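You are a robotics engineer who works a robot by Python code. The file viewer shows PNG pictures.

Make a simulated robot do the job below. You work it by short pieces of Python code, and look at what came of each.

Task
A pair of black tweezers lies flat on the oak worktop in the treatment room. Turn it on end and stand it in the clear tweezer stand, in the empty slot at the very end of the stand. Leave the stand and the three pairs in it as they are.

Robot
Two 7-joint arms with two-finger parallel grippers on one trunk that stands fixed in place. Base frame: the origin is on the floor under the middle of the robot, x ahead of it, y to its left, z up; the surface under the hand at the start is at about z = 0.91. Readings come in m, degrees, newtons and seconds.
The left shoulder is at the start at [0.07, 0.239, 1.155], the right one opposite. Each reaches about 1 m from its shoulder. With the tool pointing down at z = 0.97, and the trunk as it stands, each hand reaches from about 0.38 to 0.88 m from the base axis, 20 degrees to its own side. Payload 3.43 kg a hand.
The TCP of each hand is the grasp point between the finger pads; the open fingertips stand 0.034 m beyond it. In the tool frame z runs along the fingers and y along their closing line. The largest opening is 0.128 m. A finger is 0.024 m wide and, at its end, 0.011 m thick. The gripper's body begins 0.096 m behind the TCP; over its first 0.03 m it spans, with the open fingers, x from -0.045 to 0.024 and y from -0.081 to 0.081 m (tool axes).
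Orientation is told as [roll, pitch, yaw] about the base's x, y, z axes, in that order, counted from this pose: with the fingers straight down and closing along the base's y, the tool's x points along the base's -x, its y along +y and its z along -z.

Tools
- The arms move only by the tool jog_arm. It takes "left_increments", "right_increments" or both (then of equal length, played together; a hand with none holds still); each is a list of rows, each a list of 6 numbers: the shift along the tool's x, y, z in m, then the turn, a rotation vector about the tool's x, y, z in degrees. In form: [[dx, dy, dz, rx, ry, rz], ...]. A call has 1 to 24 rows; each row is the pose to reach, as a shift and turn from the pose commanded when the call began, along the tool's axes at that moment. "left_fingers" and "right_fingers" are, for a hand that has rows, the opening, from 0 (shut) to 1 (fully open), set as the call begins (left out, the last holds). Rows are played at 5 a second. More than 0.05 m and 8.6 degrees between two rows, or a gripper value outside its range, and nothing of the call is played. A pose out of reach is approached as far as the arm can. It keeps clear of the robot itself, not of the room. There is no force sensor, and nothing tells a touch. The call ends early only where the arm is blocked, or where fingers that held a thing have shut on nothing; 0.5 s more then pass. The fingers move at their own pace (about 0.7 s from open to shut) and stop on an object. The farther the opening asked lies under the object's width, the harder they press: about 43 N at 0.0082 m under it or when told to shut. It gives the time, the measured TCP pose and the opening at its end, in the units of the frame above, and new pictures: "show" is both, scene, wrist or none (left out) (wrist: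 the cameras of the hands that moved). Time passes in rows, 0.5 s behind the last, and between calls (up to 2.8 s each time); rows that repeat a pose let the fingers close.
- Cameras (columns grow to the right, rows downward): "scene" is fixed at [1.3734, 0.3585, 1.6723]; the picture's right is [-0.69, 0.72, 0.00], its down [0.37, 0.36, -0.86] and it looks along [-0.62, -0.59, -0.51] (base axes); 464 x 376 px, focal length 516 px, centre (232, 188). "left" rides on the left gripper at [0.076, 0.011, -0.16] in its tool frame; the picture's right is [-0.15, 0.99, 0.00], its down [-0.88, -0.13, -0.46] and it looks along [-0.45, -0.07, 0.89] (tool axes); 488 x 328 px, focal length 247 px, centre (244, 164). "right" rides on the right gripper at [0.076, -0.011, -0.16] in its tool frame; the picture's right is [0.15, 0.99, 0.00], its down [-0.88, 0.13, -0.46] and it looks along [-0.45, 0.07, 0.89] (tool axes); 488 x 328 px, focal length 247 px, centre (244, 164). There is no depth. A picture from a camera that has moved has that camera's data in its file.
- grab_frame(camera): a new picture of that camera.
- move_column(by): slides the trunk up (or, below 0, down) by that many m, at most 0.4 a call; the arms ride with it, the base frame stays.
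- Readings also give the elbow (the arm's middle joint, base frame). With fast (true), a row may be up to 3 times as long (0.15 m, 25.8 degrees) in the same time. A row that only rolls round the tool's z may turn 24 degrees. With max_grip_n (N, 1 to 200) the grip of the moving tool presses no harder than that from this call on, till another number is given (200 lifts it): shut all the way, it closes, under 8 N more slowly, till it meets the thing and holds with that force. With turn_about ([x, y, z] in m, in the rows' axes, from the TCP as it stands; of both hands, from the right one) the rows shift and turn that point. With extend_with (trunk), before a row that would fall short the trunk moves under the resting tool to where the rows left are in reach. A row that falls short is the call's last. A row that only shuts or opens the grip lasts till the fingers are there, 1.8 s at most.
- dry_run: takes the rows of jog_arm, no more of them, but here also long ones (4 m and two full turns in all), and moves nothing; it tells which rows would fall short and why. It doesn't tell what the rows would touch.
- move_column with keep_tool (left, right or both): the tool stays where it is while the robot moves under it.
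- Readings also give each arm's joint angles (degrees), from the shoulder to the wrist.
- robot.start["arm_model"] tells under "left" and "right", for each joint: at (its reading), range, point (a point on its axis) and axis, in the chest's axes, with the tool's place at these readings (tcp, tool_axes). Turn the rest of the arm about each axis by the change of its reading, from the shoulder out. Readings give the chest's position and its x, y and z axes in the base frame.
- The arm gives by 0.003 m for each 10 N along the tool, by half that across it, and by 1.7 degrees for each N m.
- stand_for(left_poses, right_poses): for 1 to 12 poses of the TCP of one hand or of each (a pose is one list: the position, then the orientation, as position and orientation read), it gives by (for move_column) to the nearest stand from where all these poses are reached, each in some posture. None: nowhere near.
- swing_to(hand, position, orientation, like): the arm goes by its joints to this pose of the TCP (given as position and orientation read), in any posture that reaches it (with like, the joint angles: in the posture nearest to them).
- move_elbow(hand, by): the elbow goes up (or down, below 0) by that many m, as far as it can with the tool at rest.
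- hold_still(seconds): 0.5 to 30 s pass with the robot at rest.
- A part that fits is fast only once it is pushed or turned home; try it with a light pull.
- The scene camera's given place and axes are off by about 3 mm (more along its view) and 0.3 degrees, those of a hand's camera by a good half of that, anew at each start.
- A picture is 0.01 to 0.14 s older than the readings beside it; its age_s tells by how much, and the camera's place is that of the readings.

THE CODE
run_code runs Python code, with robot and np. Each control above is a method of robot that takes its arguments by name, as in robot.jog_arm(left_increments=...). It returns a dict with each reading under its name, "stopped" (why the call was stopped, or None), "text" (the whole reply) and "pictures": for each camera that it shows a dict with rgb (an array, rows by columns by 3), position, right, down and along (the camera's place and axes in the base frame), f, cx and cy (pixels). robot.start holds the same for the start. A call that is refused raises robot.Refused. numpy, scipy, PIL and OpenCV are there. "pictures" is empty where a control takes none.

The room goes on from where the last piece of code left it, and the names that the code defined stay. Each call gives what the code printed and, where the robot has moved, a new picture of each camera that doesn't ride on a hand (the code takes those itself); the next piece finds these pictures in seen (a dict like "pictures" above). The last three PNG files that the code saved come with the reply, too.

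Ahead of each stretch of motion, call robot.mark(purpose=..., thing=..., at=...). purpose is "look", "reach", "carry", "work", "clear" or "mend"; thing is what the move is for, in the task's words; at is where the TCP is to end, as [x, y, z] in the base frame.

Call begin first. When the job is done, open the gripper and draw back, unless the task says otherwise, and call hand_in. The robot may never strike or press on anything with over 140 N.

Request:
begin()

```text
The code runs in /workdir/runs/start0.
time: 0.0
left_position: [0.6654, 0.0041, 1.2233]
left_orientation: [0.0, 0.1, 0.1]
left_grip_width: 0.128
left_joint angles: [121.6, 5.2, -99.0, 56.9, -60.5, 102.1, -127.6]
left_elbow: [0.4393, 0.2503, 1.3753]
right_position: [0.342, -0.4864, 1.1745]
right_orientation: [0.0, 0.1, 0.1]
right_grip_width: 0.1281
right_joint angles: [101.0, -5.2, 53.5, 120.3, 59.3, 114.9, 54.3]
right_elbow: [0.4871, -0.2263, 1.2558]
trunk travel left (down, up): [-0.635, 0.305]
chest position: [0.0055, -0.0017, 1.1542]
chest axes: [[1.0, 0.0, -0.0044], [0.0, 1.0, 0.0008], [0.0044, -0.0008, 1.0]]
at 0 s; pictures: scene
```

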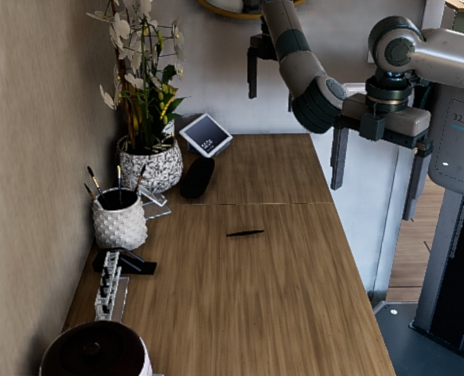

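```python
from PIL import Image
import json
print({k:(v if k not in('pictures','arm_model') else '...') for k,v in robot.start.items()})
print(robot.start['arm_model'])
P={}
for c in ['scene','left','right']:
    r=robot.grab_frame(camera=c)
    p=r['pictures'][c]; P[c]=p
    print(c,{k:v for k,v in p.items() if k!='rgb'})
    im=Image.fromarray(p['rgb']); im.resize((im.width*2,im.height*2),Image.LANCZOS).save(f'{c}0.png')
```

```text
{'stopped': None, 'text': 'time: 0.0\nleft_position: [0.6654, 0.0041, 1.2233]\nleft_orientation: [0.0, 0.1, 0.1]\nleft_grip_width: 0.128\nleft_joint angles: [121.6, 5.2, -99.0, 56.9, -60.5, 102.1, -127.6]\nleft_elbow: [0.4393, 0.2503, 1.3753]\nright_position: [0.342, -0.4864, 1.1745]\nright_orientation: [0.0, 0.1, 0.1]\nright_grip_width: 0.1281\nright_joint angles: [101.0, -5.2, 53.5, 120.3, 59.3, 114.9, 54.3]\nright_elbow: [0.4871, -0.2263, 1.2558]\ntrunk travel left (down, up): [-0.635, 0.305]\nchest position: [0.0055, -0.0017, 1.1542]\nchest axes: [[1.0, 0.0, -0.0044], [0.0, 1.0, 0.0008], [0.0044, -0.0008, 1.0]]', 'time': 0.0, 'left_position': [0.6654, 0.0041, 1.2233], 'left_orientation': [0.0, 0.1, 0.1], 'left_grip_width': 0.128, 'left_joint angles': [121.6, 5.2, -99.0, 56.9, -60.5, 102.1, -127.6], 'left_elbow': [0.4393, 0.2503, 1.3753], 'right_position': [0.342, -0.4864, 1.1745], 'right_orientation': [0.0, 0.1, 0.1], 'right_grip_width': 0.1281, 'right_joint angles': [101.0, -5.2, 53.5, 120.3, 59.3, 114.9, 54.3], 'right_elbow': [0.4871, -0.2263, 1.2558], 'trunk travel left (down, up)': [-0.635, 0.305], 'chest position': [0.0055, -0.0017, 1.1542], 'chest axes': [[1.0, 0.0, -0.0044], [0.0, 1.0, 0.0008], [0.0044, -0.0008, 1.0]], 'pictures': '...', 'arm_model': '...'}
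{'left': {'at': [121.58, 5.23, -99.0, 56.86, -60.49, 102.14, -127.57], 'range': [[-66.0, 170.0], [-23.0, 147.0], [-147.0, 147.0], [2.0, 144.0], [-164.0, 164.0], [-115.0, 115.0], [-172.0, 172.0]], 'point': [[0.0649, 0.1642, 0.0005], [0.0649, 0.2404, 0.0005], [0.1737, 0.2522, 0.0679], [0.4326, 0.2475, 0.2227], [0.517, 0.1843, 0.2618], [0.6534, 0.0072, 0.3113], [0.6538, 0.0071, 0.2563]], 'axis': [[0.0, -1.0, 0.0008], [-0.5274, 0.0007, 0.8496], [-0.8461, -0.0916, -0.5251], [0.5088, 0.155, -0.8468], [-0.5957, 0.7736, -0.2163], [0.7915, 0.6111, 0.0057], [-0.0083, 0.0014, 1.0]], 'slides': [False, False, False, False, False, False, False], 'tcp': [0.6553, 0.0069, 0.0753], 'tool_axes': [[-1.0, -0.0018, -0.0083], [-0.0018, 1.0, -0.0014], [0.0083, -0.0014, -1.0]]}, 'right': {'at': [101.03, -5.16, 53.49, 120.3, 59.3, 114.9, 54.31], 'range': [[-66.0, 170.0], [-23.0, 147.0], [-147.0, 147.0], [2.0, 144.0], [-164.0, 164.0], [-115.0, 115.0], [-172.0, 172.0]], 'point': [[0.0649, -0.1623, 0.0008], [0.0649, -0.2385, 0.0008], [0.1905, -0.2269, 0.0259], [0.4819, -0.226, 0.1038], [0.4514, -0.316, 0.1642], [0.3296, -0.4845, 0.2599], [0.33, -0.4846, 0.2049]], 'axis': [[0.0, -1.0, 0.0008], [0.1956, -0.0008, -0.9807], [0.9767, 0.09, 0.1947], [0.2096, -0.5932, -0.7773], [-0.532, -0.7362, 0.4183], [0.8124, -0.583, 0.0072], [0.0077, -0.0018, -1.0]], 'slides': [False, False, False, False, False, False, False], 'tcp': [0.3314, -0.4849, 0.0239], 'tool_axes': [[-1.0, -0.0005, -0.0077], [-0.0005, 1.0, -0.0018], [0.0077, -0.0018, -1.0]]}}
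scene {'position': array([1.3734, 0.3585, 1.6723]), 'right': array([-0.6932,  0.7207,  0.    ]), 'down': array([ 0.3704,  0.3562, -0.8578]), 'along': array([-0.6183, -0.5947, -0.5139]), 'f': 516.5, 'cx': 232.0, 'cy': 188.0, 'age_s': 0.061}
left {'position': array([0.5908, 0.0145, 1.3824]), 'right': array([0.1447, 0.9895, 0.0017]), 'down': array([ 0.881 , -0.1297,  0.4551]), 'along': array([ 0.4505, -0.0644, -0.8905]), 'f': 247.1, 'cx': 244.0, 'cy': 164.0, 'age_s': 0.031}
right {'position': array([ 0.2656, -0.4971,  1.3342]), 'right': array([-1.486e-01,  9.889e-01, -5.000e-04]), 'down': array([0.8808, 0.1326, 0.4545]), 'along': array([ 0.4496,  0.067 , -0.8907]), 'f': 247.1, 'cx': 244.0, 'cy': 164.0, 'age_s': 0.047}
at 0 s; pictures: scene0.png, left0.png, right0.png
```

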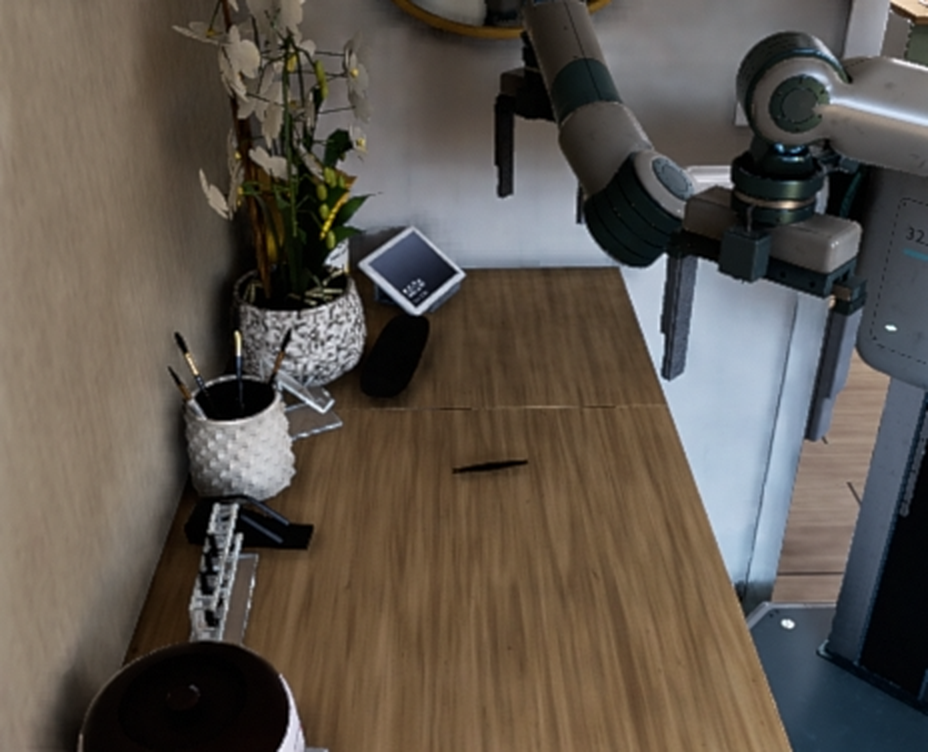

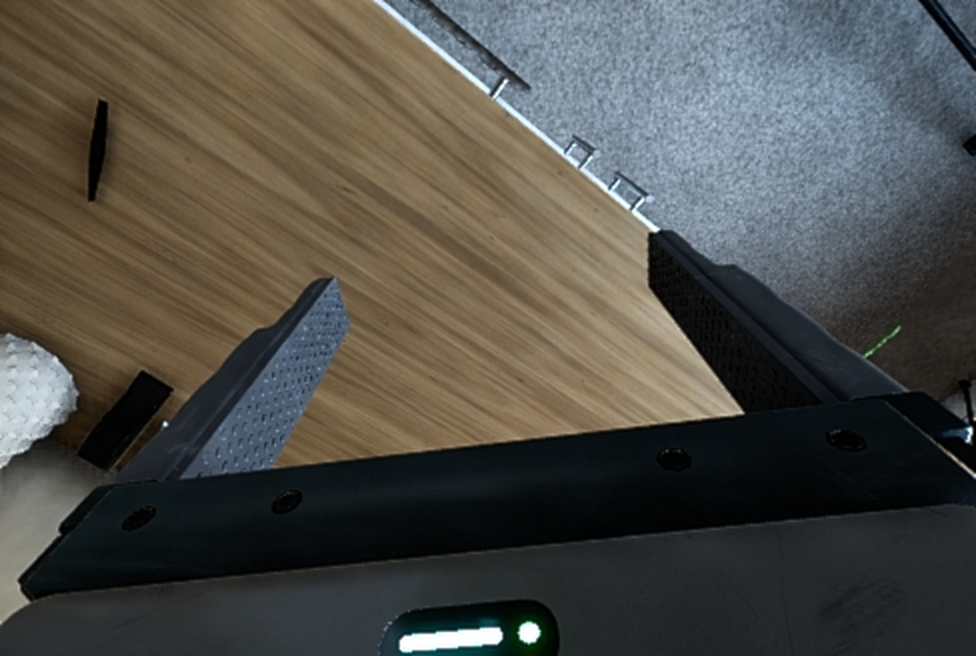

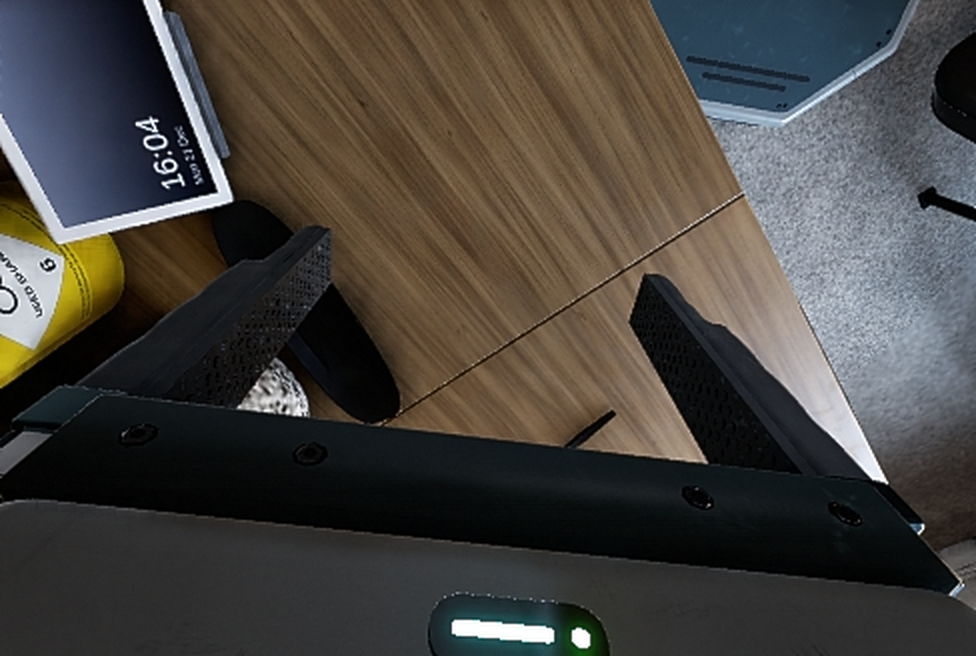

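```python
def ray(p,u,v):
    d=np.array(p['along'])+np.array(p['right'])*(u-p['cx'])/p['f']+np.array(p['down'])*(v-p['cy'])/p['f']
    return np.array(p['position']),d/np.linalg.norm(d)
def onz(p,u,v,z):
    o,d=ray(p,u,v); return o+d*(z-o[2])/d[2]
def proj(p,X):
    d=np.array(X)-p['position']; z=d@p['along']
    return np.array([p['cx']+p['f']*(d@p['right'])/z,p['cy']+p['f']*(d@p['down'])/z])
def tri(obs):
    A=np.zeros((3,3));b=np.zeros(3)
    for p,u,v in obs:
        o,d=ray(p,u,v);M=np.eye(3)-np.outer(d,d);A+=M;b+=M@o
    X=np.linalg.solve(A,b)
    return X,[np.round(proj(p,X)-[u,v],1) for p,u,v in obs]
def crop(p,box,s,name,gamma=1.0):
    a=p['rgb'] if isinstance(p,dict) else p
    a=(255*(np.clip(a,0,255)/255.)**gamma).astype(np.uint8)
    im=Image.fromarray(a).crop(box); im=im.resize((im.width*s,im.height*s),Image.BICUBIC); im.save(name)
np.set_printoptions(precision=4,suppress=True)
def avg(c,n=8):
    fr=[robot.grab_frame(camera=c)['pictures'][c] for i in range(n)]
    p=dict(fr[-1]); p['rgb']=np.mean([f['rgb'].astype(float) for f in fr],0); return p
S=avg('scene');L0=avg('left');R0=avg('right')
crop(S,(70,220,180,340),8,'a.png',0.8)
crop(S,(215,215,275,250),12,'b.png',0.7)
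crop(L0,(20,40,80,110),10,'c.png',0.6)
print(tri([(S,263.5,231),(L0,51.5,50),(R0,306.5,206)]))
print(tri([(S,226.5,235.5),(L0,45.5,100)]))
for uv in [(112,253),(104,318),(128,277),(121,321)]:
    print(uv,onz(S,*uv,0.91),onz(S,*uv,0.96))
```

```text
(array([ 0.5587, -0.3184,  0.9112]), [array([-0.9,  0.8]), array([-1.5, -1.6]), array([0.8, 0.5])])
(array([ 0.6396, -0.3657,  0.9181]), [array([0.1, 0.1]), array([-0.2,  0.1])])
(112, 253) [ 0.87   -0.5208  0.91  ] [ 0.903  -0.4631  0.96  ]
(104, 318) [ 1.0044 -0.3556  0.91  ] [ 1.0286 -0.3088  0.96  ]
(128, 277) [ 0.8954 -0.4231  0.91  ] [ 0.9268 -0.3718  0.96  ]
(121, 321) [ 0.9855 -0.324   0.91  ] [ 1.0109 -0.2792  0.96  ]
at 0 s; pictures: a.png, b.png, c.png
```

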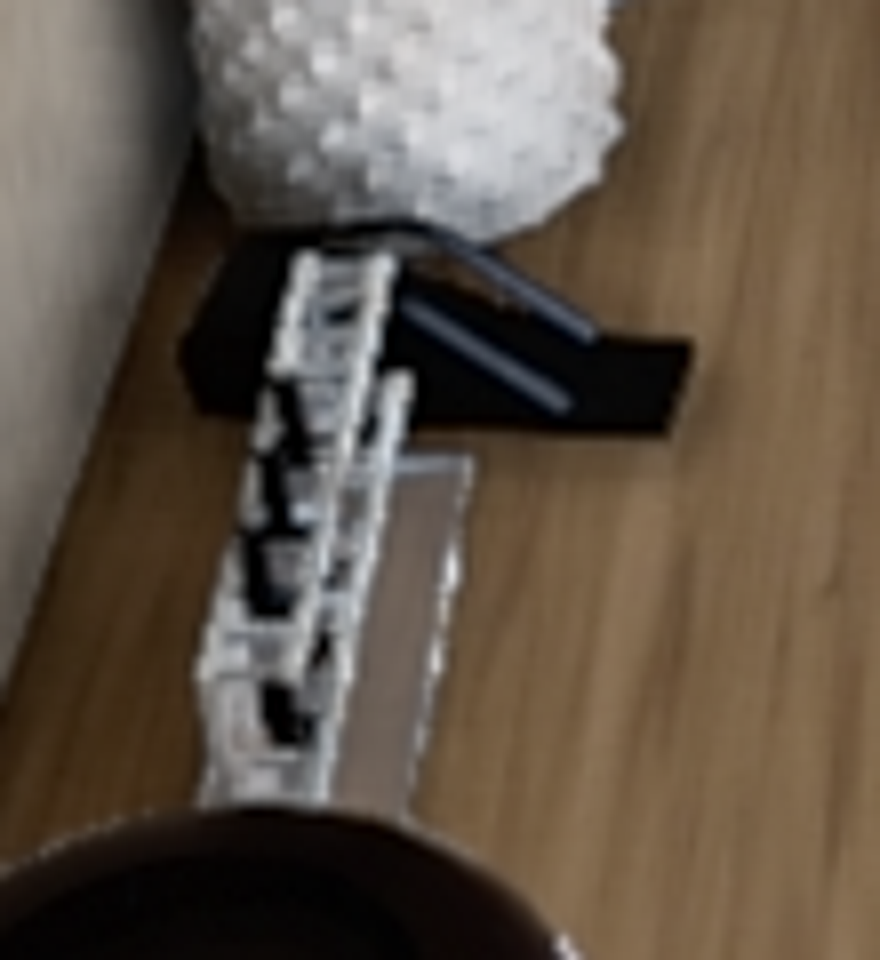

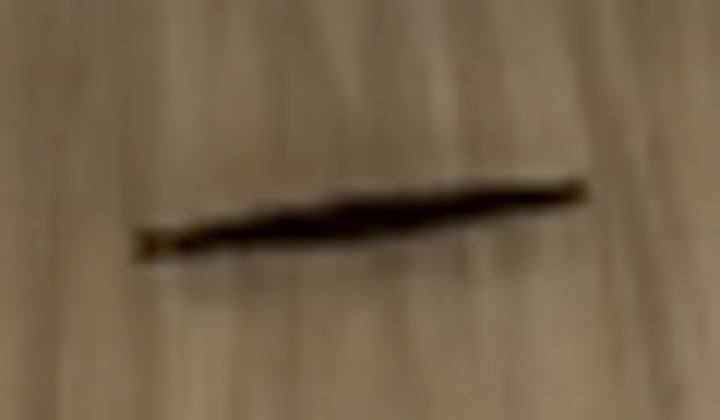

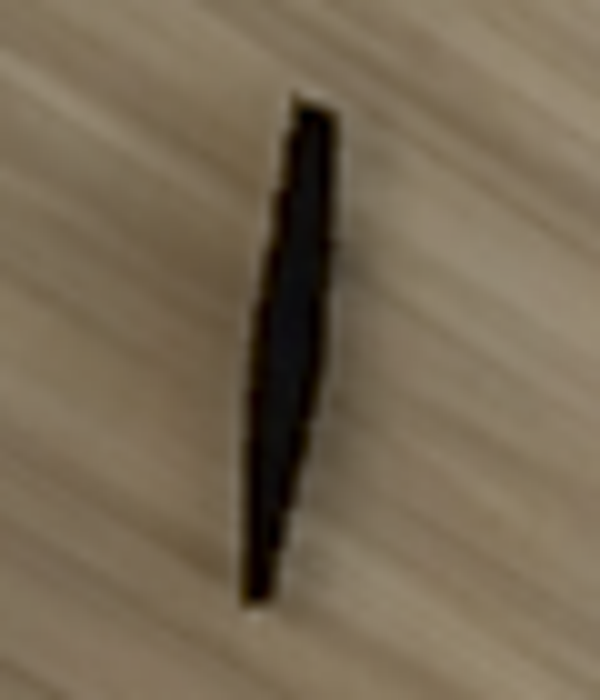

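```python
S=avg('scene',24)
a=np.clip(S['rgb'],0,255).astype(np.uint8)
im=Image.fromarray(a).crop((88,244,136,326))
w=Image.new('RGB',(48*12*2,82*12))
w.paste(im.resize((48*12,82*12),Image.NEAREST),(0,0)); w.paste(im.resize((48*12,82*12),Image.LANCZOS),(48*12,0)); w.save('a.png')
crop(L0,(110,125,200,215),10,'b.png',0.7)
crop(R0,(110,100,390,200),4,'c.png',0.5)
# table edge and wall
for uv in [(310,134),(333,202),(394,375),(95,240),(62,332)]:
    print(uv,onz(S,*uv,0.91))
b=onz(S,122.7,277.5,0.914);print(b)
for h in [0.94,0.95,0.96,0.97,0.98,0.99]: print(h,proj(S,[b[0],b[1],h]))
```

```text
(310, 134) [ 0.0046 -0.5815  0.91  ]
(333, 202) [ 0.3178 -0.2718  0.91  ]
(394, 375) [0.7247 0.1369 0.91  ]
(95, 240) [ 0.8691 -0.594   0.91  ]
(62, 332) [ 1.083  -0.3831  0.91  ]
[ 0.9071 -0.4261  0.914 ]
0.94 [121.4202 268.3512]
0.95 [120.9156 264.7834]
0.96 [120.4063 261.183 ]
0.97 [119.8924 257.5493]
0.98 [119.3736 253.8821]
0.99 [118.8501 250.1807]
at 0 s; pictures: a.png, b.png, c.png
```

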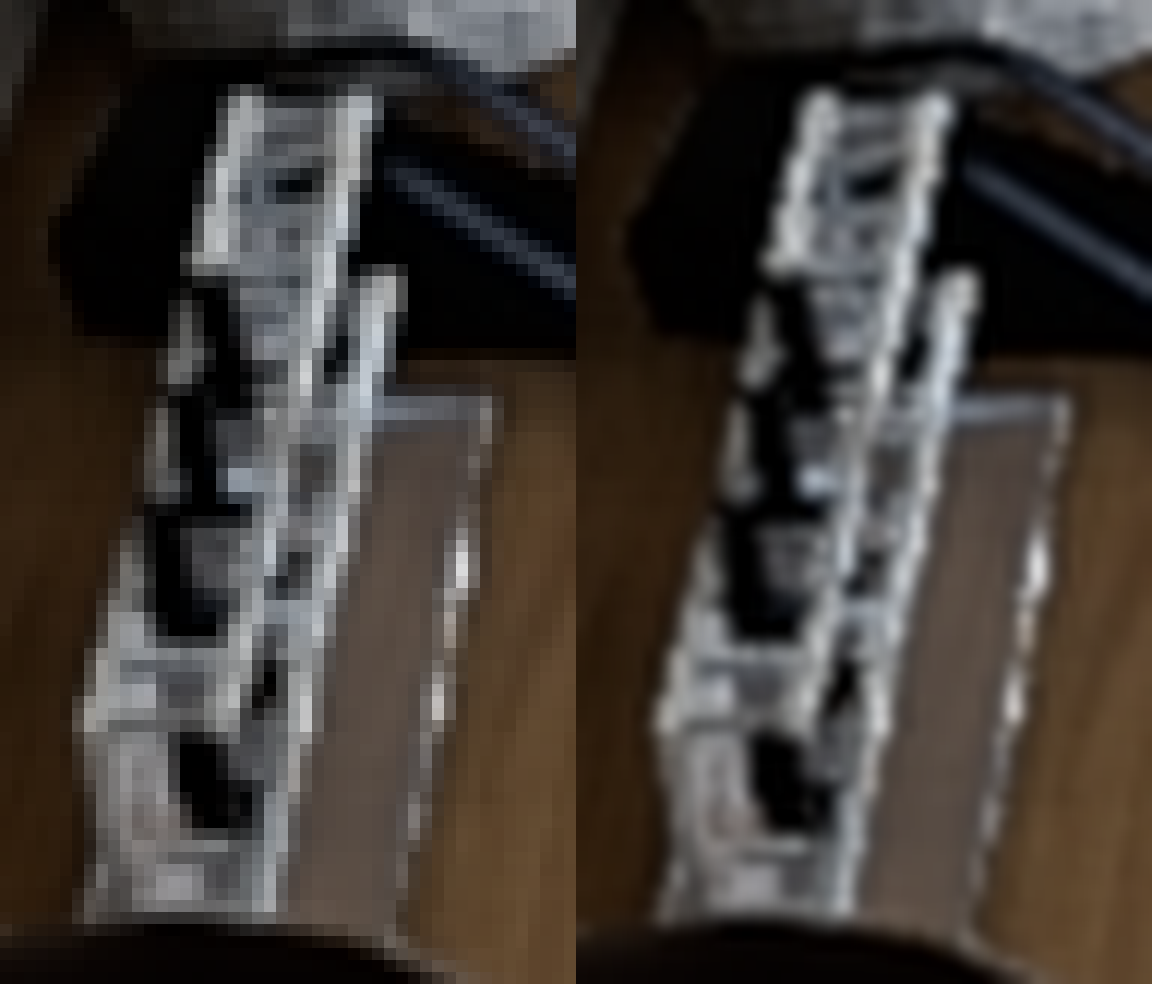

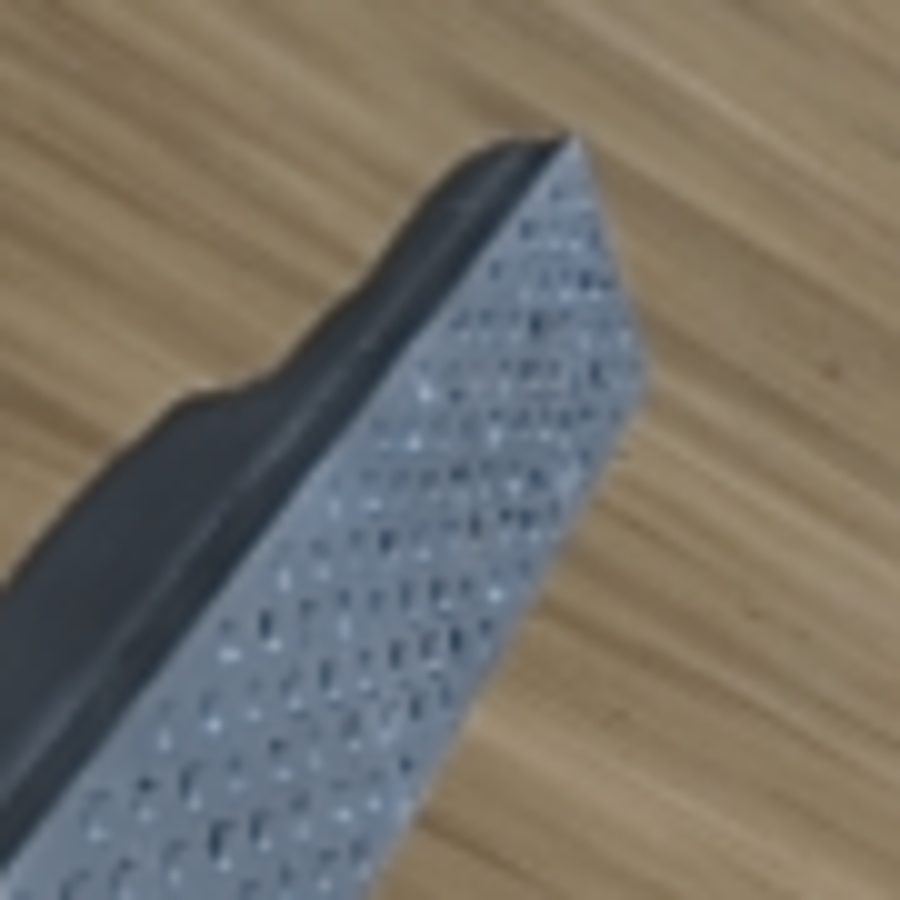

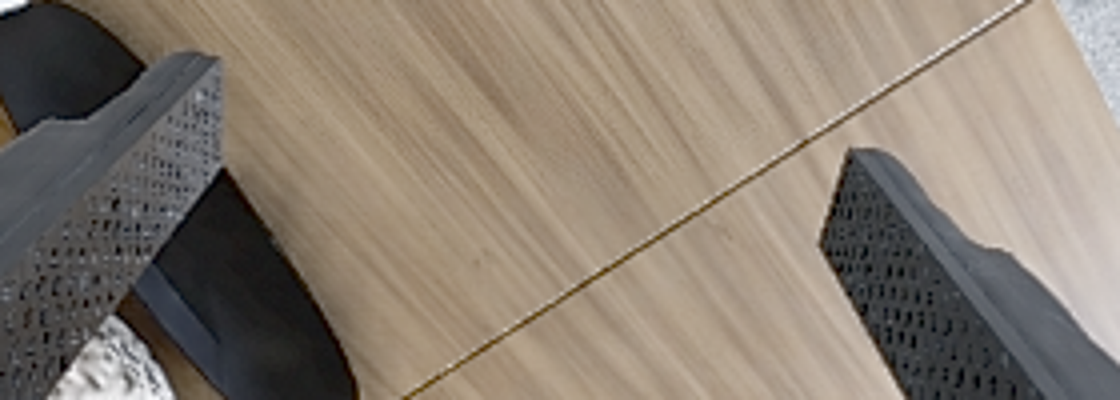

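```python
from scipy.spatial.transform import Rotation as Rot, Slerp
R00=np.diag([-1.,1,-1])
def R_of(o): return Rot.from_euler('xyz',o,degrees=True).as_matrix()@R00
def o_of(R): return Rot.from_matrix(R@R00.T).as_euler('xyz',degrees=True)
for uv in [(107.3,251.5),(119.5,251.5),(94.2,305),(108,305)]: print(uv,onz(S,*uv,0.986))
def toolR(az,elev,cam_top):
    a=np.radians(az);e=np.radians(elev);u=np.array([np.cos(a),np.sin(a),0]);Z=np.array([0,0,1.])
    z=u*np.cos(e)-Z*np.sin(e); x=u*np.sin(e)+Z*np.cos(e)
    if not cam_top: x=-x
    return np.column_stack([x,np.cross(z,x),z])
def row(p0,Ra,p,R): return list(Ra.T@(np.array(p)-p0))+list(Rot.from_matrix(Ra.T@R).as_rotvec(degrees=True))
def Rz(d): return Rot.from_euler('z',d,degrees=True).as_matrix()
p0=np.array(robot.start['right_position']);Rs=R_of(robot.start['right_orientation'])
Rg=toolR(-31,65,True); pg=np.array([0.565,-0.322,0.945])
Rp=toolR(-40,25,False); pp=np.array([0.945,-0.33,1.02])
print(o_of(Rg),o_of(Rp))
for sgn in (1,-1):
    rows=[row(p0,Rs,[0.5,-0.35,1.1],Rg@Rz(80)),row(p0,Rs,pg+[0,0,0.05],Rg),row(p0,Rs,pg,Rg),row(p0,Rs,pg+[0,0,0.1],Rg),
      row(p0,Rs,[0.75,-0.32,1.12],toolR(-35,45,True)@Rz(sgn*90)),row(p0,Rs,pp+[0,0,0.1],Rp),row(p0,Rs,pp,Rp)]
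    try: print(robot.dry_run(right_increments=rows)['text'])
    except Exception as e: print(e)
print(robot.stand_for(right_poses=[list(pg)+list(o_of(Rg)),list(pp)+list(o_of(Rp))])['text'])
```

```text
(107.3, 251.5) [ 0.9242 -0.4448  0.986 ]
(119.5, 251.5) [ 0.906  -0.4259  0.986 ]
(94.2, 305) [ 1.0348 -0.3259  0.986 ]
(108, 305) [ 1.0168 -0.3073  0.986 ]
[  0.  25. 149.] [  0. -65. -40.]
right hand would fall short: row 1, 2, 3, 4, 5, 6, 7 (row 1: the arm would meet the robot's body; short by 0.054 m and 17.0 degrees; another posture of the arm reaches the last pose; with extend_with the robot looks for a place from which the rows are in reach)
right hand would fall short: row 1, 2, 3, 4, 5, 6, 7 (row 1: the arm would meet the robot's body; short by 0.054 m and 17.0 degrees; another posture of the arm reaches the last pose; with extend_with the robot looks for a place from which the rows are in reach)
by: 0.0
at 0 s; pictures: scene
```

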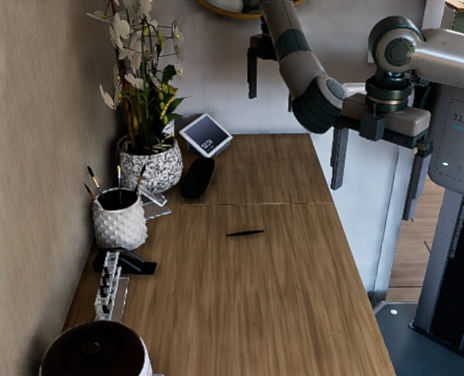

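```python
from scipy.optimize import least_squares
AM=robot.start['arm_model'];CP=np.array(robot.start['chest position']);CA=np.array(robot.start['chest axes']).T
def fk(q,side='right',dz=0):
    m=AM[side];T=np.eye(4);pts=[]
    for i in range(7):
        ax=np.array(m['axis'][i]);pt=np.array(m['point'][i]);pts.append(T[:3,:3]@pt+T[:3,3])
        R=Rot.from_rotvec(ax/np.linalg.norm(ax)*np.radians(q[i]-m['at'][i])).as_matrix()
        E=np.eye(4);E[:3,:3]=R;E[:3,3]=pt-R@pt;T=T@E
    p=T[:3,:3]@m['tcp']+T[:3,3];R=T[:3,:3]@np.array(m['tool_axes']).T
    return CA@p+CP+[0,0,dz],CA@R,[CA@x+CP+[0,0,dz] for x in pts]
q0=np.array(robot.start['right_joint angles'])
print(fk(q0))
def ik(p,R,qi,side='right',dz=0,w=0.0003):
    rg=np.array(AM[side]['range'],float)
    def f(q):
        a,B,_=fk(q,side,dz);return np.r_[(a-p)*10,Rot.from_matrix(B.T@R).as_rotvec()*3,w*(q-qi)]
    r=least_squares(f,np.clip(qi,rg[:,0]+.01,rg[:,1]-.01),bounds=(rg[:,0],rg[:,1]))
    return r.x,np.linalg.norm(r.fun[:6])
def follow(wps,q,side='right',dz=0,n=8):
    p,R,_=fk(q,side,dz);R=Rot.from_matrix(R).as_matrix()
    for (p1,R1) in wps:
        sl=Slerp([0,1],Rot.from_matrix([R,R1]));em=0
        for t in np.linspace(0,1,n+1)[1:]:
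            q,e=ik(p+(np.array(p1)-p)*t,sl(t).as_matrix(),q,side,dz);em=max(em,e)
        print(np.round(q),round(em,3),'elbow',fk(q,side,dz)[2][3]);p=np.array(p1);R=R1
    return q
pp=np.array([0.905,-0.405,1.015])
def dry(wps,pc=None,Rc=None):
    pc=p0 if pc is None else pc; Rc=Rs if Rc is None else Rc
    try: print(robot.dry_run(right_increments=[row(pc,Rc,*w) for w in wps])['text'])
    except Exception as e: print('ERR',e)
for sgn in (1,-1):
    wps=[([0.5,-0.35,1.05],Rg@Rz(80)),(pg+[0,0,0.05],Rg),(pg,Rg),(pg+[0,0,0.06],Rg),([0.75,-0.36,1.08],toolR(-35,45,True)@Rz(sgn*90)),(pp+[0,0,0.1],Rp),(pp,Rp)]
    follow(wps,q0);dry(wps)
```

```text
(array([ 0.3372, -0.4864,  1.1761]), array([[-1.    , -0.0014,  0.0028],
       [-0.0014,  1.    , -0.001 ],
       [-0.0028, -0.001 , -1.    ]]), [array([ 0.0704, -0.164 ,  1.1546]), array([ 0.0704, -0.2402,  1.1545]), array([ 0.1961, -0.2285,  1.179 ]), array([ 0.4879, -0.2275,  1.2555]), array([ 0.4578, -0.3176,  1.3159]), array([ 0.3366, -0.4862,  1.4121]), array([ 0.3367, -0.4863,  1.3571])])
[ 74. -23.  49. 130. 104. 115.  19.] 0.694 elbow [ 0.465  -0.0955  1.0653]
[ 50. -23.  28. 123. 126. 115. -27.] 0.725 elbow [ 0.3949 -0.0867  0.9184]
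[ 43. -23.  26. 125. 131. 115. -23.] 0.52 elbow [ 0.3641 -0.086   0.8815]
[ 51. -23.  28. 123. 124. 115. -28.] 0.574 elbow [ 0.4015 -0.0869  0.9276]
[ 65. -23.  33.  99. 127.  93.  77.] 0.423 elbow [ 0.4461 -0.089   1.0109]
[ 81. -23.  60.  71. 115.  46. 172.] 0.233 elbow [ 0.4731 -0.0989  1.1045]
[ 73. -23.  62.  71. 120.  39. 172.] 0.256 elbow [ 0.4623 -0.0993  1.0487]
right hand would fall short: row 1, 2, 3, 4, 5, 6, 7 (row 1: the arm would meet the robot's body; short by 0.06 m and 18.0 degrees; another posture of the arm reaches the last pose; with extend_with the robot looks for a place from which the rows are in reach)
[ 74. -23.  49. 130. 104. 115.  19.] 0.694 elbow [ 0.465  -0.0955  1.0653]
[ 50. -23.  28. 123. 126. 115. -27.] 0.725 elbow [ 0.3949 -0.0867  0.9184]
[ 43. -23.  26. 125. 131. 115. -23.] 0.52 elbow [ 0.3641 -0.086   0.8815]
[ 51. -23.  28. 123. 124. 115. -28.] 0.574 elbow [ 0.4015 -0.0869  0.9276]
[ 59. -10.  15.  99. 140. 106. -91.] 0.376 elbow [ 0.4501 -0.1719  0.9654]
[  66.    9.  -11.   68.  154.   81. -146.] 0.0 elbow [ 0.4718 -0.2978  1.0124]
[  58.    9.  -11.   68.  152.   74. -140.] 0.0 elbow [ 0.4455 -0.2998  0.9536]
right hand would fall short: row 1, 2, 3, 4, 5, 6, 7 (row 1: the arm would meet the robot's body; short by 0.06 m and 18.0 degrees; another posture of the arm reaches the last pose; with extend_with the robot looks for a place from which the rows are in reach)
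at 0 s; pictures: scene
```

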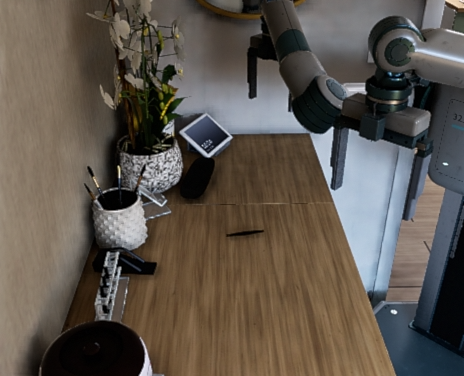

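```python
def ikfix(p,R,qi,j3,side='right',dz=0):
    rg=np.array(AM[side]['range'],float)
    def f(q):
        a,B,_=fk(q,side,dz);return np.r_[(a-p)*10,Rot.from_matrix(B.T@R).as_rotvec()*3,0.01*(q[2]-j3)]
    r=least_squares(f,np.clip(qi,rg[:,0]+.01,rg[:,1]-.01),bounds=(rg[:,0],rg[:,1]),max_nfev=40)
    return r.x,np.linalg.norm(r.fun)
rng=np.random.default_rng(0)
def enum(p,R,side='right',dz=0,j3s=(-120,-90,-60,-30,0,30,60,90,120,145)):
    for j3 in j3s:
        sols=[]
        for j5,j6,j7 in [(90,60,90),(90,60,-90),(-90,60,90),(-90,60,-90),(90,-60,0),(-90,-60,0)]:
            q,e=ikfix(np.array(p),R,np.array([80,20,j3,90,j5,j6,j7.]),j3,side,dz)
            if e<0.01 and not any(np.abs(q-s).max()<3 for s in sols): sols.append(q)
        for s in sols: print('  ',np.round(s),fk(s,side,dz)[2][3])
import time;t=time.time()
print('start');enum(p0,Rs)
print('grasp');enum(pg,Rg)
print('place');enum(pp,Rp)
print(time.time()-t)
```

```text
Traceback (most recent call last):
  File "code6", line 13
    q,e=ikfix(np.array(p),R,np.array([80,20,j3,90,j5,j6,j7.]),j3,side,dz)
                                                           ^
SyntaxError: invalid syntax
at 0 s; pictures: none, as the robot has not moved
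```

```python
def ikfix(p,R,qi,j3,side='right',dz=0):
    rg=np.array(AM[side]['range'],float)
    def f(q):
        a,B,_=fk(q,side,dz);return np.r_[(a-p)*10,Rot.from_matrix(B.T@R).as_rotvec()*3,0.01*(q[2]-j3)]
    r=least_squares(f,np.clip(qi,rg[:,0]+.01,rg[:,1]-.01),bounds=(rg[:,0],rg[:,1]),max_nfev=25)
    return r.x,np.linalg.norm(r.fun)
def enum(p,R,side='right',dz=0,j3s=(-120,-90,-60,-30,0,30,60,90,120,145)):
    for j3 in j3s:
        sols=[]
        for j5,j6,j7 in [(90,60,90),(90,60,-90),(-90,60,90),(-90,60,-90),(90,-60,0),(-90,-60,0)]:
            q,e=ikfix(np.array(p),R,np.array([80.,20,j3,90,j5,j6,j7]),j3,side,dz)
            if e<0.01 and not any(np.abs(q-s).max()<3 for s in sols): sols.append(q)
        for s in sols: print('  ',np.round(s),fk(s,side,dz)[2][3])
import time;t=time.time()
print('start');enum(p0,Rs)
print('grasp');enum(pg,Rg)
print('place');enum(pp,Rp)
print(time.time()-t)
```

```text
start
   [  19.  122.    0.  120.  -53.   92. -155.] [ 0.0271 -0.6046  1.3782]
   [ 19. 122.   0. 120. 127. -92.  25.] [ 0.0272 -0.6046  1.3781]
   [   6.  102.   30.  120.  -59.  113. -141.] [ 0.0882 -0.6552  1.2647]
   [   5.  102.   30.  120.  121. -113.   39.] [ 0.0882 -0.6552  1.2646]
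   [106.  -9.  60. 120.  58. 108.  60.] [ 0.4767 -0.2008  1.2888]
   [ 106.   -9.   60.  120. -122. -108. -120.] [ 0.4767 -0.2009  1.2888]
   [133. -16.  90. 120.  47.  81.  80.] [ 0.3766 -0.1515  1.4427]
   [ 133.  -16.   90.  120. -133.  -81. -100.] [ 0.3766 -0.1515  1.4427]
   [160.  -9. 120. 120.  25.  60. 109.] [ 0.229  -0.2009  1.552 ]
   [ 160.   -9.  120.  120. -155.  -60.  -71.] [ 0.229  -0.2009  1.552 ]
grasp
   [ 114.   52. -120.  127.   70.  -79.  -73.] [ 0.337  -0.5621  1.2543]
   [ 114.   52. -120.  127. -110.   79.  107.] [ 0.337  -0.5621  1.2543]
   [ 91.  56. -90. 127.  66. -95. -80.] [ 0.3369 -0.5773  1.1573]
   [  91.   56.  -90.  127. -114.   95.  100.] [ 0.3369 -0.5773  1.1574]
   [  67.   52.  -60.  127.   60. -110.  -88.] [ 0.3391 -0.5621  1.0604]
   [  67.   52.  -60.  127. -120.  110.   92.] [ 0.339  -0.5621  1.0604]
place
   [ 101.   29. -120.   68.   39.  -68.  101.] [ 0.456  -0.4209  1.2124]
   [ 101.   29. -120.   68. -141.   68.  -79.] [ 0.4559 -0.4209  1.2124]
   [ 87.  32. -90.  68.  23. -76.  87.] [ 0.4504 -0.4395  1.132 ]
   [  87.   32.  -90.   68. -157.   76.  -93.] [ 0.4504 -0.4395  1.132 ]
   [ 72.  29. -60.  68.   5. -80.  70.] [ 0.4463 -0.4203  1.0501]
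   [ 61.  18. -30.  68. -14. -79.  52.] [ 0.4447 -0.3605  0.9811]
   [  57.    3.    0.   68.  145.   70. -147.] [ 0.4468 -0.2601  0.9482]
   [ 57.   3.   0.  68. -35. -70.  33.] [ 0.4468 -0.2602  0.9483]
   [  61.  -13.   30.   68.  126.   56. -164.] [ 0.4527 -0.1573  0.9767]
   [ 61. -13.  30.  68. -54. -56.  16.] [ 0.4527 -0.1574  0.9767]
   [111. -16. 145.  68. 101. -12. 131.] [ 0.471  -0.1435  1.2762]
   [111. -16. 145.  68. -79.  12. -49.] [ 0.471  -0.1434  1.2761]
4.313753843307495
at 0 s; pictures: none, as the robot has not moved
```

```python
def follow(wps,q,side='right',dz=0,n=8,start=None):
    p,R,_=fk(q,side,dz);R=Rot.from_matrix(R).as_matrix()
    for (p1,R1) in wps:
        sl=Slerp([0,1],Rot.from_matrix([R,R1]));em=0
        for t in np.linspace(0,1,n+1)[1:]:
            q,e=ik(p+(np.array(p1)-p)*t,sl(t).as_matrix(),q,side,dz);em=max(em,e)
        print('  ',np.round(q),round(em,3),'elbow',fk(q,side,dz)[2][3]);p=np.array(p1);R=R1
    return q
for el in (60,70):
  Rg=toolR(-31,el,True);Rp=toolR(-40,90-el,False)
  for dz in (0.15,0.2,0.25,0.3):
    print(el,dz)
    wps=[(p0,Rs),([0.5,-0.35,1.08],Rg@Rz(80)),(pg+[0,0,0.05],Rg),(pg,Rg),(pg+[0,0,0.06],Rg),([0.75,-0.36,1.08],toolR(-35,45,True)@Rz(-90)),(pp+[0,0,0.1],Rp),(pp,Rp)]
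    follow(wps,q0,dz=dz)
```

```text
60 0.15
   [ 85.  -7.  65. 132.  77. 111.  54.] 0.0 elbow [ 0.4988 -0.2146  1.284 ]
   [ 36. -23.  28. 139. 135. 115.  50.] 0.429 elbow [ 0.3296 -0.0869  0.998 ]
   [ 26. -15.  16. 127. 148. 114.  -5.] 0.245 elbow [ 0.2804 -0.1355  0.9446]
   [ 21. -16.  18. 124. 151. 106.  -3.] 0.0 elbow [ 0.2449 -0.1292  0.9279]
   [ 27. -15.  16. 128. 147. 115.  -6.] 0.0 elbow [ 0.2882 -0.1348  0.9495]
   [ 42.   8.  -5. 100. 164. 103. -62.] 0.0 elbow [ 0.3761 -0.2977  1.0081]
   [  58.   15.  -23.   65.  164.   77. -131.] 0.0 elbow [ 0.4404 -0.3389  1.1095]
   [  52.   14.  -24.   59.  160.   68. -124.] 0.0 elbow [ 0.4207 -0.3321  1.0732]
60 0.2
   [ 80.  -8.  70. 134.  84. 110.  55.] 0.0 elbow [ 0.4945 -0.2079  1.2937]
   [ 31. -23.  29. 139. 140. 115.  54.] 0.32 elbow [ 0.3    -0.0873  1.0251]
   [ 18.  -8.  10. 124. 158. 111.   8.] 0.0 elbow [ 0.2352 -0.1883  0.9611]
   [ 14.  -8.  11. 120. 159. 102.  10.] 0.0 elbow [ 0.2021 -0.1845  0.9494]
   [ 19.  -8.  10. 125. 157. 112.   7.] 0.0 elbow [ 0.2424 -0.1893  0.9641]
   [ 37.   8.  -5.  98. 164.  97. -60.] 0.0 elbow [ 0.3518 -0.2983  1.0351]
   [  55.   16.  -26.   63.  164.   73. -126.] 0.0 elbow [ 0.4299 -0.3427  1.1427]
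   [  51.   14.  -27.   53.  160.   63. -118.] 0.0 elbow [ 0.4154 -0.3303  1.1148]
60 0.25
   [ 75. -10.  76. 134.  92. 108.  57.] 0.0 elbow [ 0.4864 -0.1991  1.3053]
   [ 24. -23.  29. 137. 146. 110.  59.] 0.189 elbow [ 0.2606 -0.0875  1.0508]
   [ 13.  -3.   6. 120. 163. 104.  16.] 0.0 elbow [ 0.1979 -0.2184  0.9948]
   [  9.  -4.   7. 116. 164.  96.  18.] 0.0 elbow [ 0.1704 -0.2165  0.9873]
   [ 14.  -3.   6. 121. 163. 106.  15.] 0.0 elbow [ 0.2042 -0.219   0.9968]
   [ 33.   9.  -6.  96. 164.  91. -57.] 0.0 elbow [ 0.3292 -0.3003  1.0669]
   [  54.   16.  -30.   59.  164.   69. -121.] 0.0 elbow [ 0.422  -0.3451  1.1809]
   [  51.   14.  -32.   46.  158.   57. -111.] 0.0 elbow [ 0.4153 -0.3241  1.1623]
60 0.3
   [ 71. -11.  81. 134. 100. 106.  60.] 0.0 elbow [ 0.4753 -0.1888  1.3203]
   [ 18. -23.  29. 133. 152. 103.  64.] 0.036 elbow [ 0.2187 -0.0875  1.0813]
   [  9.  -3.   6. 116. 164.  96.  19.] 0.0 elbow [ 0.1699 -0.2207  1.037 ]
   [  6.  -4.   7. 110. 164.  88.  20.] 0.0 elbow [ 0.1497 -0.2152  1.033 ]
   [ 10.  -4.   7. 117. 163.  97.  17.] 0.0 elbow [ 0.1754 -0.2159  1.0386]
   [ 30.   9.  -7.  92. 164.  85. -53.] 0.0 elbow [ 0.3096 -0.304   1.1033]
   [  53.   17.  -34.   53.  164.   64. -114.] 0.0 elbow [ 0.4178 -0.3444  1.2241]
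   [  53.   12.  -37.   34.  157.   50. -103.] 0.0 elbow [ 0.423  -0.3081  1.2186]
70 0.15
   [ 85.  -7.  65. 132.  77. 111.  54.] 0.0 elbow [ 0.4988 -0.2146  1.284 ]
   [ 45. -23.  37. 130. 127. 115.  43.] 0.594 elbow [ 0.3736 -0.091   1.0392]
   [ 35. -23.  29. 122. 137. 115. -18.] 0.539 elbow [ 0.3262 -0.0873  0.995 ]
   [ 30. -23.  29. 119. 142. 110. -15.] 0.0 elbow [ 0.2969 -0.0875  0.9729]
   [ 36. -23.  29. 122. 137. 115. -19.] 0.083 elbow [ 0.3306 -0.0872  0.9988]
   [ 41.  -0.   4. 100. 155.  99. -72.] 0.0 elbow [ 0.3782 -0.2409  1.0048]
   [  55.   17.  -29.   68.  158.   72. -123.] 0.0 elbow [ 0.4262 -0.3532  1.0919]
   [  50.   16.  -31.   60.  152.   64. -114.] 0.0 elbow [ 0.4084 -0.3425  1.0598]
70 0.2
   [ 80.  -8.  70. 134.  84. 110.  55.] 0.0 elbow [ 0.4945 -0.2079  1.2937]
   [ 36. -23.  34. 131. 135. 115.  51.] 0.454 elbow [ 0.3267 -0.0894  1.0444]
   [ 28. -18.  23. 119. 147. 114.  -8.] 0.316 elbow [ 0.2874 -0.1208  1.0034]
   [ 23. -19.  25. 116. 150. 106.  -6.] 0.0 elbow [ 0.2596 -0.1157  0.9894]
   [ 29. -18.  24. 120. 146. 115. -10.] 0.0 elbow [ 0.2942 -0.1189  1.0084]
   [ 37.   7.  -4.  98. 163.  97. -61.] 0.0 elbow [ 0.3519 -0.2903  1.0338]
   [  55.   21.  -39.   64.  161.   70. -113.] 0.0 elbow [ 0.4195 -0.3712  1.141 ]
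   [  51.   18.  -41.   54.  155.   61. -103.] 0.0 elbow [ 0.409  -0.3503  1.114 ]
70 0.25
   [ 75. -10.  76. 134.  92. 108.  57.] 0.0 elbow [ 0.4864 -0.1991  1.3053]
   [ 30. -23.  34. 131. 140. 115.  54.] 0.3 elbow [ 0.2966 -0.0894  1.0718]
   [ 20. -11.  17. 116. 158. 111.   4.] 0.057 elbow [ 0.2453 -0.1693  1.0185]
   [ 16. -11.  17. 112. 159. 103.   6.] 0.0 elbow [ 0.2196 -0.1661  1.0085]
   [ 21. -11.  16. 117. 157. 113.   3.] 0.0 elbow [ 0.251  -0.1703  1.021 ]
   [ 33.   9.  -6.  96. 164.  91. -57.] 0.0 elbow [ 0.3292 -0.3003  1.0669]
   [  53.   20.  -41.   60.  159.   66. -108.] 0.0 elbow [ 0.4134 -0.3653  1.1779]
   [ 51.  16. -44.  45. 151.  56. -96.] 0.0 elbow [ 0.4106 -0.3337  1.1593]
70 0.3
   [ 71. -11.  81. 134. 100. 106.  60.] 0.0 elbow [ 0.4753 -0.1888  1.3203]
   [ 25. -23.  34. 129. 145. 112.  58.] 0.132 elbow [ 0.2664 -0.0897  1.1031]
   [ 15.  -6.  12. 112. 164. 105.  12.] 0.0 elbow [ 0.212  -0.2012  1.0508]
   [ 12.  -8.  14. 107. 164.  97.  12.] 0.0 elbow [ 0.1927 -0.1919  1.0455]
   [ 16.  -7.  13. 113. 163. 107.  10.] 0.0 elbow [ 0.2184 -0.1937  1.0539]
   [ 30.   9.  -7.  92. 164.  85. -53.] 0.0 elbow [ 0.3096 -0.304   1.1033]
   [  52.   18.  -42.   54.  155.   61. -102.] 0.0 elbow [ 0.4096 -0.3523  1.2159]
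   [ 52.  11. -46.  31. 145.  49. -86.] 0.0 elbow [ 0.4203 -0.302   1.2129]
at 0 s; pictures: none, as the robot has not moved
```

```python
RG=np.array(AM['right']['range'],float)
def ikm(p,R,qi,dz):
    def f(q):
        a,B,_=fk(q,'right',dz)
        m=np.minimum(q-RG[:,0],RG[:,1]-q)
        return np.r_[(a-p)*30,Rot.from_matrix(B.T@R).as_rotvec()*10,0.0002*(q-qi),0.002*np.maximum(0,15-m)]
    r=least_squares(f,qi,max_nfev=30);q=r.x
    return q,np.minimum(q-RG[:,0],RG[:,1]-q).min()
def follow2(wps,q,dz,n=5):
    p,R,_=fk(q,'right',dz);R=Rot.from_matrix(R).as_matrix()
    for (p1,R1) in wps:
        sl=Slerp([0,1],Rot.from_matrix([R,R1]));em=99
        for t in np.linspace(0,1,n+1)[1:]:
            q,e=ikm(p+(np.array(p1)-p)*t,sl(t).as_matrix(),q,dz);em=min(em,e)
        print('  ',np.round(q),round(em,1),'elbow',fk(q,'right',dz)[2][3]);p=np.array(p1);R=R1
el=72
Rg=toolR(-31,el,True);Rp=toolR(-43,90-el,False);pp=np.array([0.9,-0.402,1.005])
for dz in (0.24,0.27,0.295):
    print(el,dz)
    wps=[(p0,Rs),([0.50,-0.42,1.07],R_of([0,0,70])),(pg+[0,0,0.05],Rg),(pg,Rg),(pg+[0.02,-0.01,0.05],Rg),([0.72,-0.36,1.06],toolR(-37,45,True)@Rz(-90)),(pp+[0,0,0.09],Rp),(pp,Rp)]
    follow2(wps,q0,dz)
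dry(wps[1:])
try: print(robot.dry_run(right_increments=[row(p0,Rs,*w) for w in wps[1:4]],extend_with='trunk')['text'])
except Exception as e: print(e)
```

```text
72 0.24
   [ 83. -11.  81. 134.  89. 100.  57.] 9.7 elbow [ 0.4948 -0.1908  1.3493]
   [ 66. -24.  74. 115. 108. 104.  25.] -1.1 elbow [ 0.4423 -0.0941  1.2366]
   [ 25. -17.  24. 116. 151. 111.  -5.] -2.8 elbow [ 0.2693 -0.1286  1.0304]
   [ 20. -16.  23. 112. 155. 104.  -1.] 5.4 elbow [ 0.2411 -0.1362  1.0142]
   [ 27. -16.  25. 112. 151. 109.  -5.] 5.6 elbow [ 0.2856 -0.1356  1.0377]
   [ 30.  -8.  12. 101. 149.  85. -74.] 8.0 elbow [ 0.312  -0.1877  1.0431]
   [  48.   10.  -20.   58.  140.   61. -115.] 17.8 elbow [ 0.404  -0.3029  1.1311]
   [  47.    8.  -23.   43.  132.   53. -100.] 25.5 elbow [ 0.4036 -0.2887  1.1276]
72 0.27
   [ 80. -11.  83. 134.  94. 100.  58.] 9.7 elbow [ 0.4908 -0.1881  1.3524]
   [ 61. -24.  73. 113. 113. 104.  27.] -0.7 elbow [ 0.4295 -0.0964  1.2374]
   [ 22. -16.  23. 113. 153. 107.  -3.] -1.9 elbow [ 0.2518 -0.1333  1.05  ]
   [ 18. -15.  23. 109. 157. 100.   1.] 7.0 elbow [ 0.2263 -0.1414  1.0365]
   [ 24. -15.  25. 110. 153. 106.  -3.] 7.6 elbow [ 0.2694 -0.1393  1.0573]
   [ 28.  -8.  12.  99. 150.  81. -72.] 10.8 elbow [ 0.299  -0.1865  1.0647]
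   [  47.    9.  -19.   54.  137.   58. -111.] 18.2 elbow [ 0.4011 -0.2962  1.156 ]
   [ 49.   7. -23.  35. 127.  49. -93.] 28.8 elbow [ 0.4101 -0.2781  1.1641]
72 0.295
   [ 77. -12.  85. 134.  98. 100.  59.] 9.6 elbow [ 0.486  -0.1852  1.3551]
   [ 57. -23.  71. 112. 117. 104.  30.] -0.3 elbow [ 0.4166 -0.0995  1.2375]
   [ 20. -16.  23. 111. 155. 104.  -1.] -0.7 elbow [ 0.2384 -0.1373  1.0677]
   [ 16. -15.  23. 106. 157.  96.   2.] 6.8 elbow [ 0.2174 -0.1402  1.0584]
   [ 22. -15.  25. 108. 155. 102.  -1.] 7.2 elbow [ 0.2569 -0.1429  1.0749]
   [ 27.  -8.  12.  96. 150.  78. -71.] 11.3 elbow [ 0.2892 -0.1863  1.0837]
   [  46.    8.  -19.   50.  134.   55. -107.] 18.6 elbow [ 0.4003 -0.2903  1.1789]
   [ 51.   5. -25.  24. 122.  46. -84.] 22.0 elbow [ 0.4227 -0.2648  1.2047]
right hand would fall short: row 2, 3, 4, 5, 6, 7 (row 2: the arm would meet the robot's body; short by 0.074 m and 43.0 degrees; another posture of the arm reaches the last pose; with extend_with the robot looks for a place from which the rows are in reach)
right hand would fall short: row 2, 3 (row 2: the arm would meet the robot's body; short by 0.074 m and 43.0 degrees; another posture of the arm reaches the last pose; with extend_with the robot looks for a place from which the rows are in reach)
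at 0 s; pictures: scene
```

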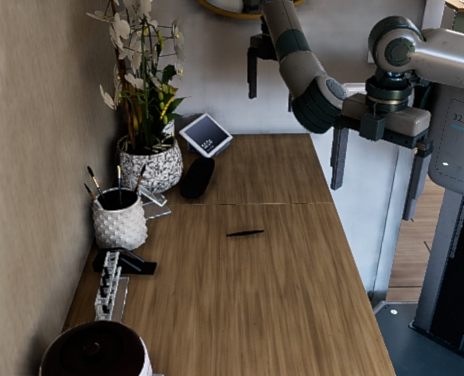

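```python
def sh(wps,dz): return [(np.array(p)-[0,0,dz],R) for p,R in wps]
def tilt(az,t,yaw):
    a=np.radians(az);ax=np.array([np.sin(a),-np.cos(a),0])
    return Rot.from_rotvec(ax*np.radians(t)).as_matrix()@R_of([0,0,yaw])
print(np.abs(tilt(-31,18,149)-toolR(-31,72,True)).max())
for el in (72,65):
  Rg=toolR(-31,el,True);Rp=toolR(-43,90-el,False)
  tail=[(pg+[0,0,0.04],Rg),(pg,Rg),(pg+[0.02,-0.01,0.05],Rg),([0.72,-0.36,1.06],toolR(-37,45,True)@Rz(-90)),(pp+[0,0,0.09],Rp),(pp,Rp)]
  for dz in (0.22,0.26,0.29):
    for name,head in dict(A=[([0.50,-0.42,1.07],R_of([0,0,70]))],
        B=[([0.50,-0.42,1.06],tilt(-35,25,70))],
        C=[([0.45,-0.47,1.05],tilt(-35,15,50))],
        D=[([0.58,-0.42,1.06],tilt(-35,30,60))]).items():
        print(el,dz,name,end=': ');dry(sh([(p0,Rs)]+head+tail,dz))
```

```text
2.220446049250313e-16
72 0.22 A: right hand would fall short: row 3, 4, 5, 6, 7, 8 (row 3: the arm would meet the robot's body; short by 0.028 m and 15.0 degrees; another posture of the arm reaches the last pose; with extend_with the robot looks for a place from which the rows are in reach)
72 0.22 B: right hand would fall short: row 3, 4, 5, 6, 7, 8 (row 3: the arm would meet the robot's body; short by 0.031 m and 18.0 degrees; another posture of the arm reaches the last pose; with extend_with the robot looks for a place from which the rows are in reach)
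72 0.22 C: right hand would fall short: row 3, 4, 5, 6, 7, 8 (row 3: the arm would meet the robot's body; short by 0.026 m and 13.0 degrees; another posture of the arm reaches the last pose; with extend_with the robot looks for a place from which the rows are in reach)
72 0.22 D: right hand would fall short: row 3, 4, 5, 6, 7, 8 (row 3: the arm would meet the robot's body; short by 0.022 m and 16.0 degrees; another posture of the arm reaches the last pose; with extend_with the robot looks for a place from which the rows are in reach)
72 0.26 A: right hand would fall short: row 3, 4, 5, 6, 7, 8 (row 3: the arm would meet the robot's body; short by 0.023 m and 13.0 degrees; another posture of the arm reaches the last pose; with extend_with the robot looks for a place from which the rows are in reach)
72 0.26 B: right hand would fall short: row 3, 6, 7, 8 (row 3: the arm would meet the robot's body; short by 0.105 m and 60.0 degrees; another posture of the arm reaches the last pose; with extend_with the robot looks for a place from which the rows are in reach)
72 0.26 C: right hand would fall short: row 3, 6, 7, 8 (row 3: the arm would meet the robot's body; short by 0.015 m and 8.0 degrees; another posture of the arm reaches the last pose; with extend_with the robot looks for a place from which the rows are in reach)
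72 0.26 D: right hand would fall short: row 3, 6, 7, 8 (row 3: the arm would meet the robot's body; short by 0.01 m and 8.0 degrees; another posture of the arm reaches the last pose; with extend_with the robot looks for a place from which the rows are in reach)
72 0.29 A: right hand would fall short: row 6, 7 (row 6: joint 2, 5 at its end (1 is at the shoulder); short by 0.013 m and 25.0 degrees; another posture of the arm reaches the last pose; with extend_with the robot looks for a place from which the rows are in reach)
72 0.29 B: right hand would fall short: row 6, 7 (row 6: joint 2, 5 at its end (1 is at the shoulder); short by 0.013 m and 25.0 degrees; another posture of the arm reaches the last pose; with extend_with the robot looks for a place from which the rows are in reach)
72 0.29 C: right hand would fall short: row 6, 7 (row 6: joint 2, 5 at its end (1 is at the shoulder); short by 0.013 m and 25.0 degrees; another posture of the arm reaches the last pose; with extend_with the robot looks for a place from which the rows are in reach)
72 0.29 D: right hand would fall short: row 6, 7 (row 6: joint 2, 5 at its end (1 is at the shoulder); short by 0.013 m and 25.0 degrees; another posture of the arm reaches the last pose; with extend_with the robot looks for a place from which the rows are in reach)
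65 0.22 A: right hand would fall short: row 3, 4, 5, 6, 7, 8 (row 3: the arm would meet the robot's body; short by 0.056 m and 33.0 degrees; another posture of the arm reaches the last pose; with extend_with the robot looks for a place from which the rows are in reach)
65 0.22 B: right hand would fall short: row 3, 4, 5, 6, 7, 8 (row 3: the arm would meet the robot's body; short by 0.112 m and 64.0 degrees; another posture of the arm reaches the last pose; with extend_with the robot looks for a place from which the rows are in reach)
65 0.22 C: right hand would fall short: row 3, 4, 5, 6, 7, 8 (row 3: the arm would meet the robot's body; short by 0.094 m and 47.0 degrees; another posture of the arm reaches the last pose; with extend_with the robot looks for a place from which the rows are in reach)
65 0.22 D: right hand would fall short: row 3, 4, 5, 6, 7, 8 (row 3: the arm would meet the robot's body; short by 0.049 m and 36.0 degrees; another posture of the arm reaches the last pose; with extend_with the robot looks for a place from which the rows are in reach)
65 0.26 A: right hand would fall short: row 3, 4, 5, 6, 7, 8 (row 3: the arm would meet the robot's body; short by 0.058 m and 33.0 degrees; another posture of the arm reaches the last pose; with extend_with the robot looks for a place from which the rows are in reach)
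65 0.26 B: right hand would fall short: row 3, 4, 5, 6, 7, 8 (row 3: the arm would meet the robot's body; short by 0.115 m and 66.0 degrees; another posture of the arm reaches the last pose; with extend_with the robot looks for a place from which the rows are in reach)
65 0.26 C: right hand would fall short: row 3, 4, 5, 6, 7, 8 (row 3: the arm would meet the robot's body; short by 0.081 m and 41.0 degrees; another posture of the arm reaches the last pose; with extend_with the robot looks for a place from which the rows are in reach)
65 0.26 D: right hand would fall short: row 3, 4, 5, 6, 7, 8 (row 3: the arm would meet the robot's body; short by 0.038 m and 28.0 degrees; another posture of the arm reaches the last pose; with extend_with the robot looks for a place from which the rows are in reach)
65 0.29 A: right hand would fall short: row 3, 4, 5, 6, 7 (row 3: the arm would meet the robot's body; short by 0.062 m and 35.0 degrees; another posture of the arm reaches the last pose; with extend_with the robot looks for a place from which the rows are in reach)
65 0.29 B: right hand would fall short: row 3, 4, 5, 6, 7 (row 3: joint 2, 3 at its end (1 is at the shoulder); short by 0.036 m and 20.0 degrees; another posture of the arm reaches the last pose; with extend_with the robot looks for a place from which the rows are in reach)
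65 0.29 C: right hand would fall short: row 3, 4, 5, 6, 7 (row 3: joint 2, 3 at its end (1 is at the shoulder); short by 0.033 m and 16.0 degrees; another posture of the arm reaches the last pose; with extend_with the robot looks for a place from which the rows are in reach)
65 0.29 D: right hand would fall short: row 3, 4, 5, 6, 7 (row 3: joint 2, 3 at its end (1 is at the shoulder); short by 0.027 m and 19.0 degrees; another posture of the arm reaches the last pose; with extend_with the robot looks for a place from which the rows are in reach)
at 0 s; pictures: scene
```

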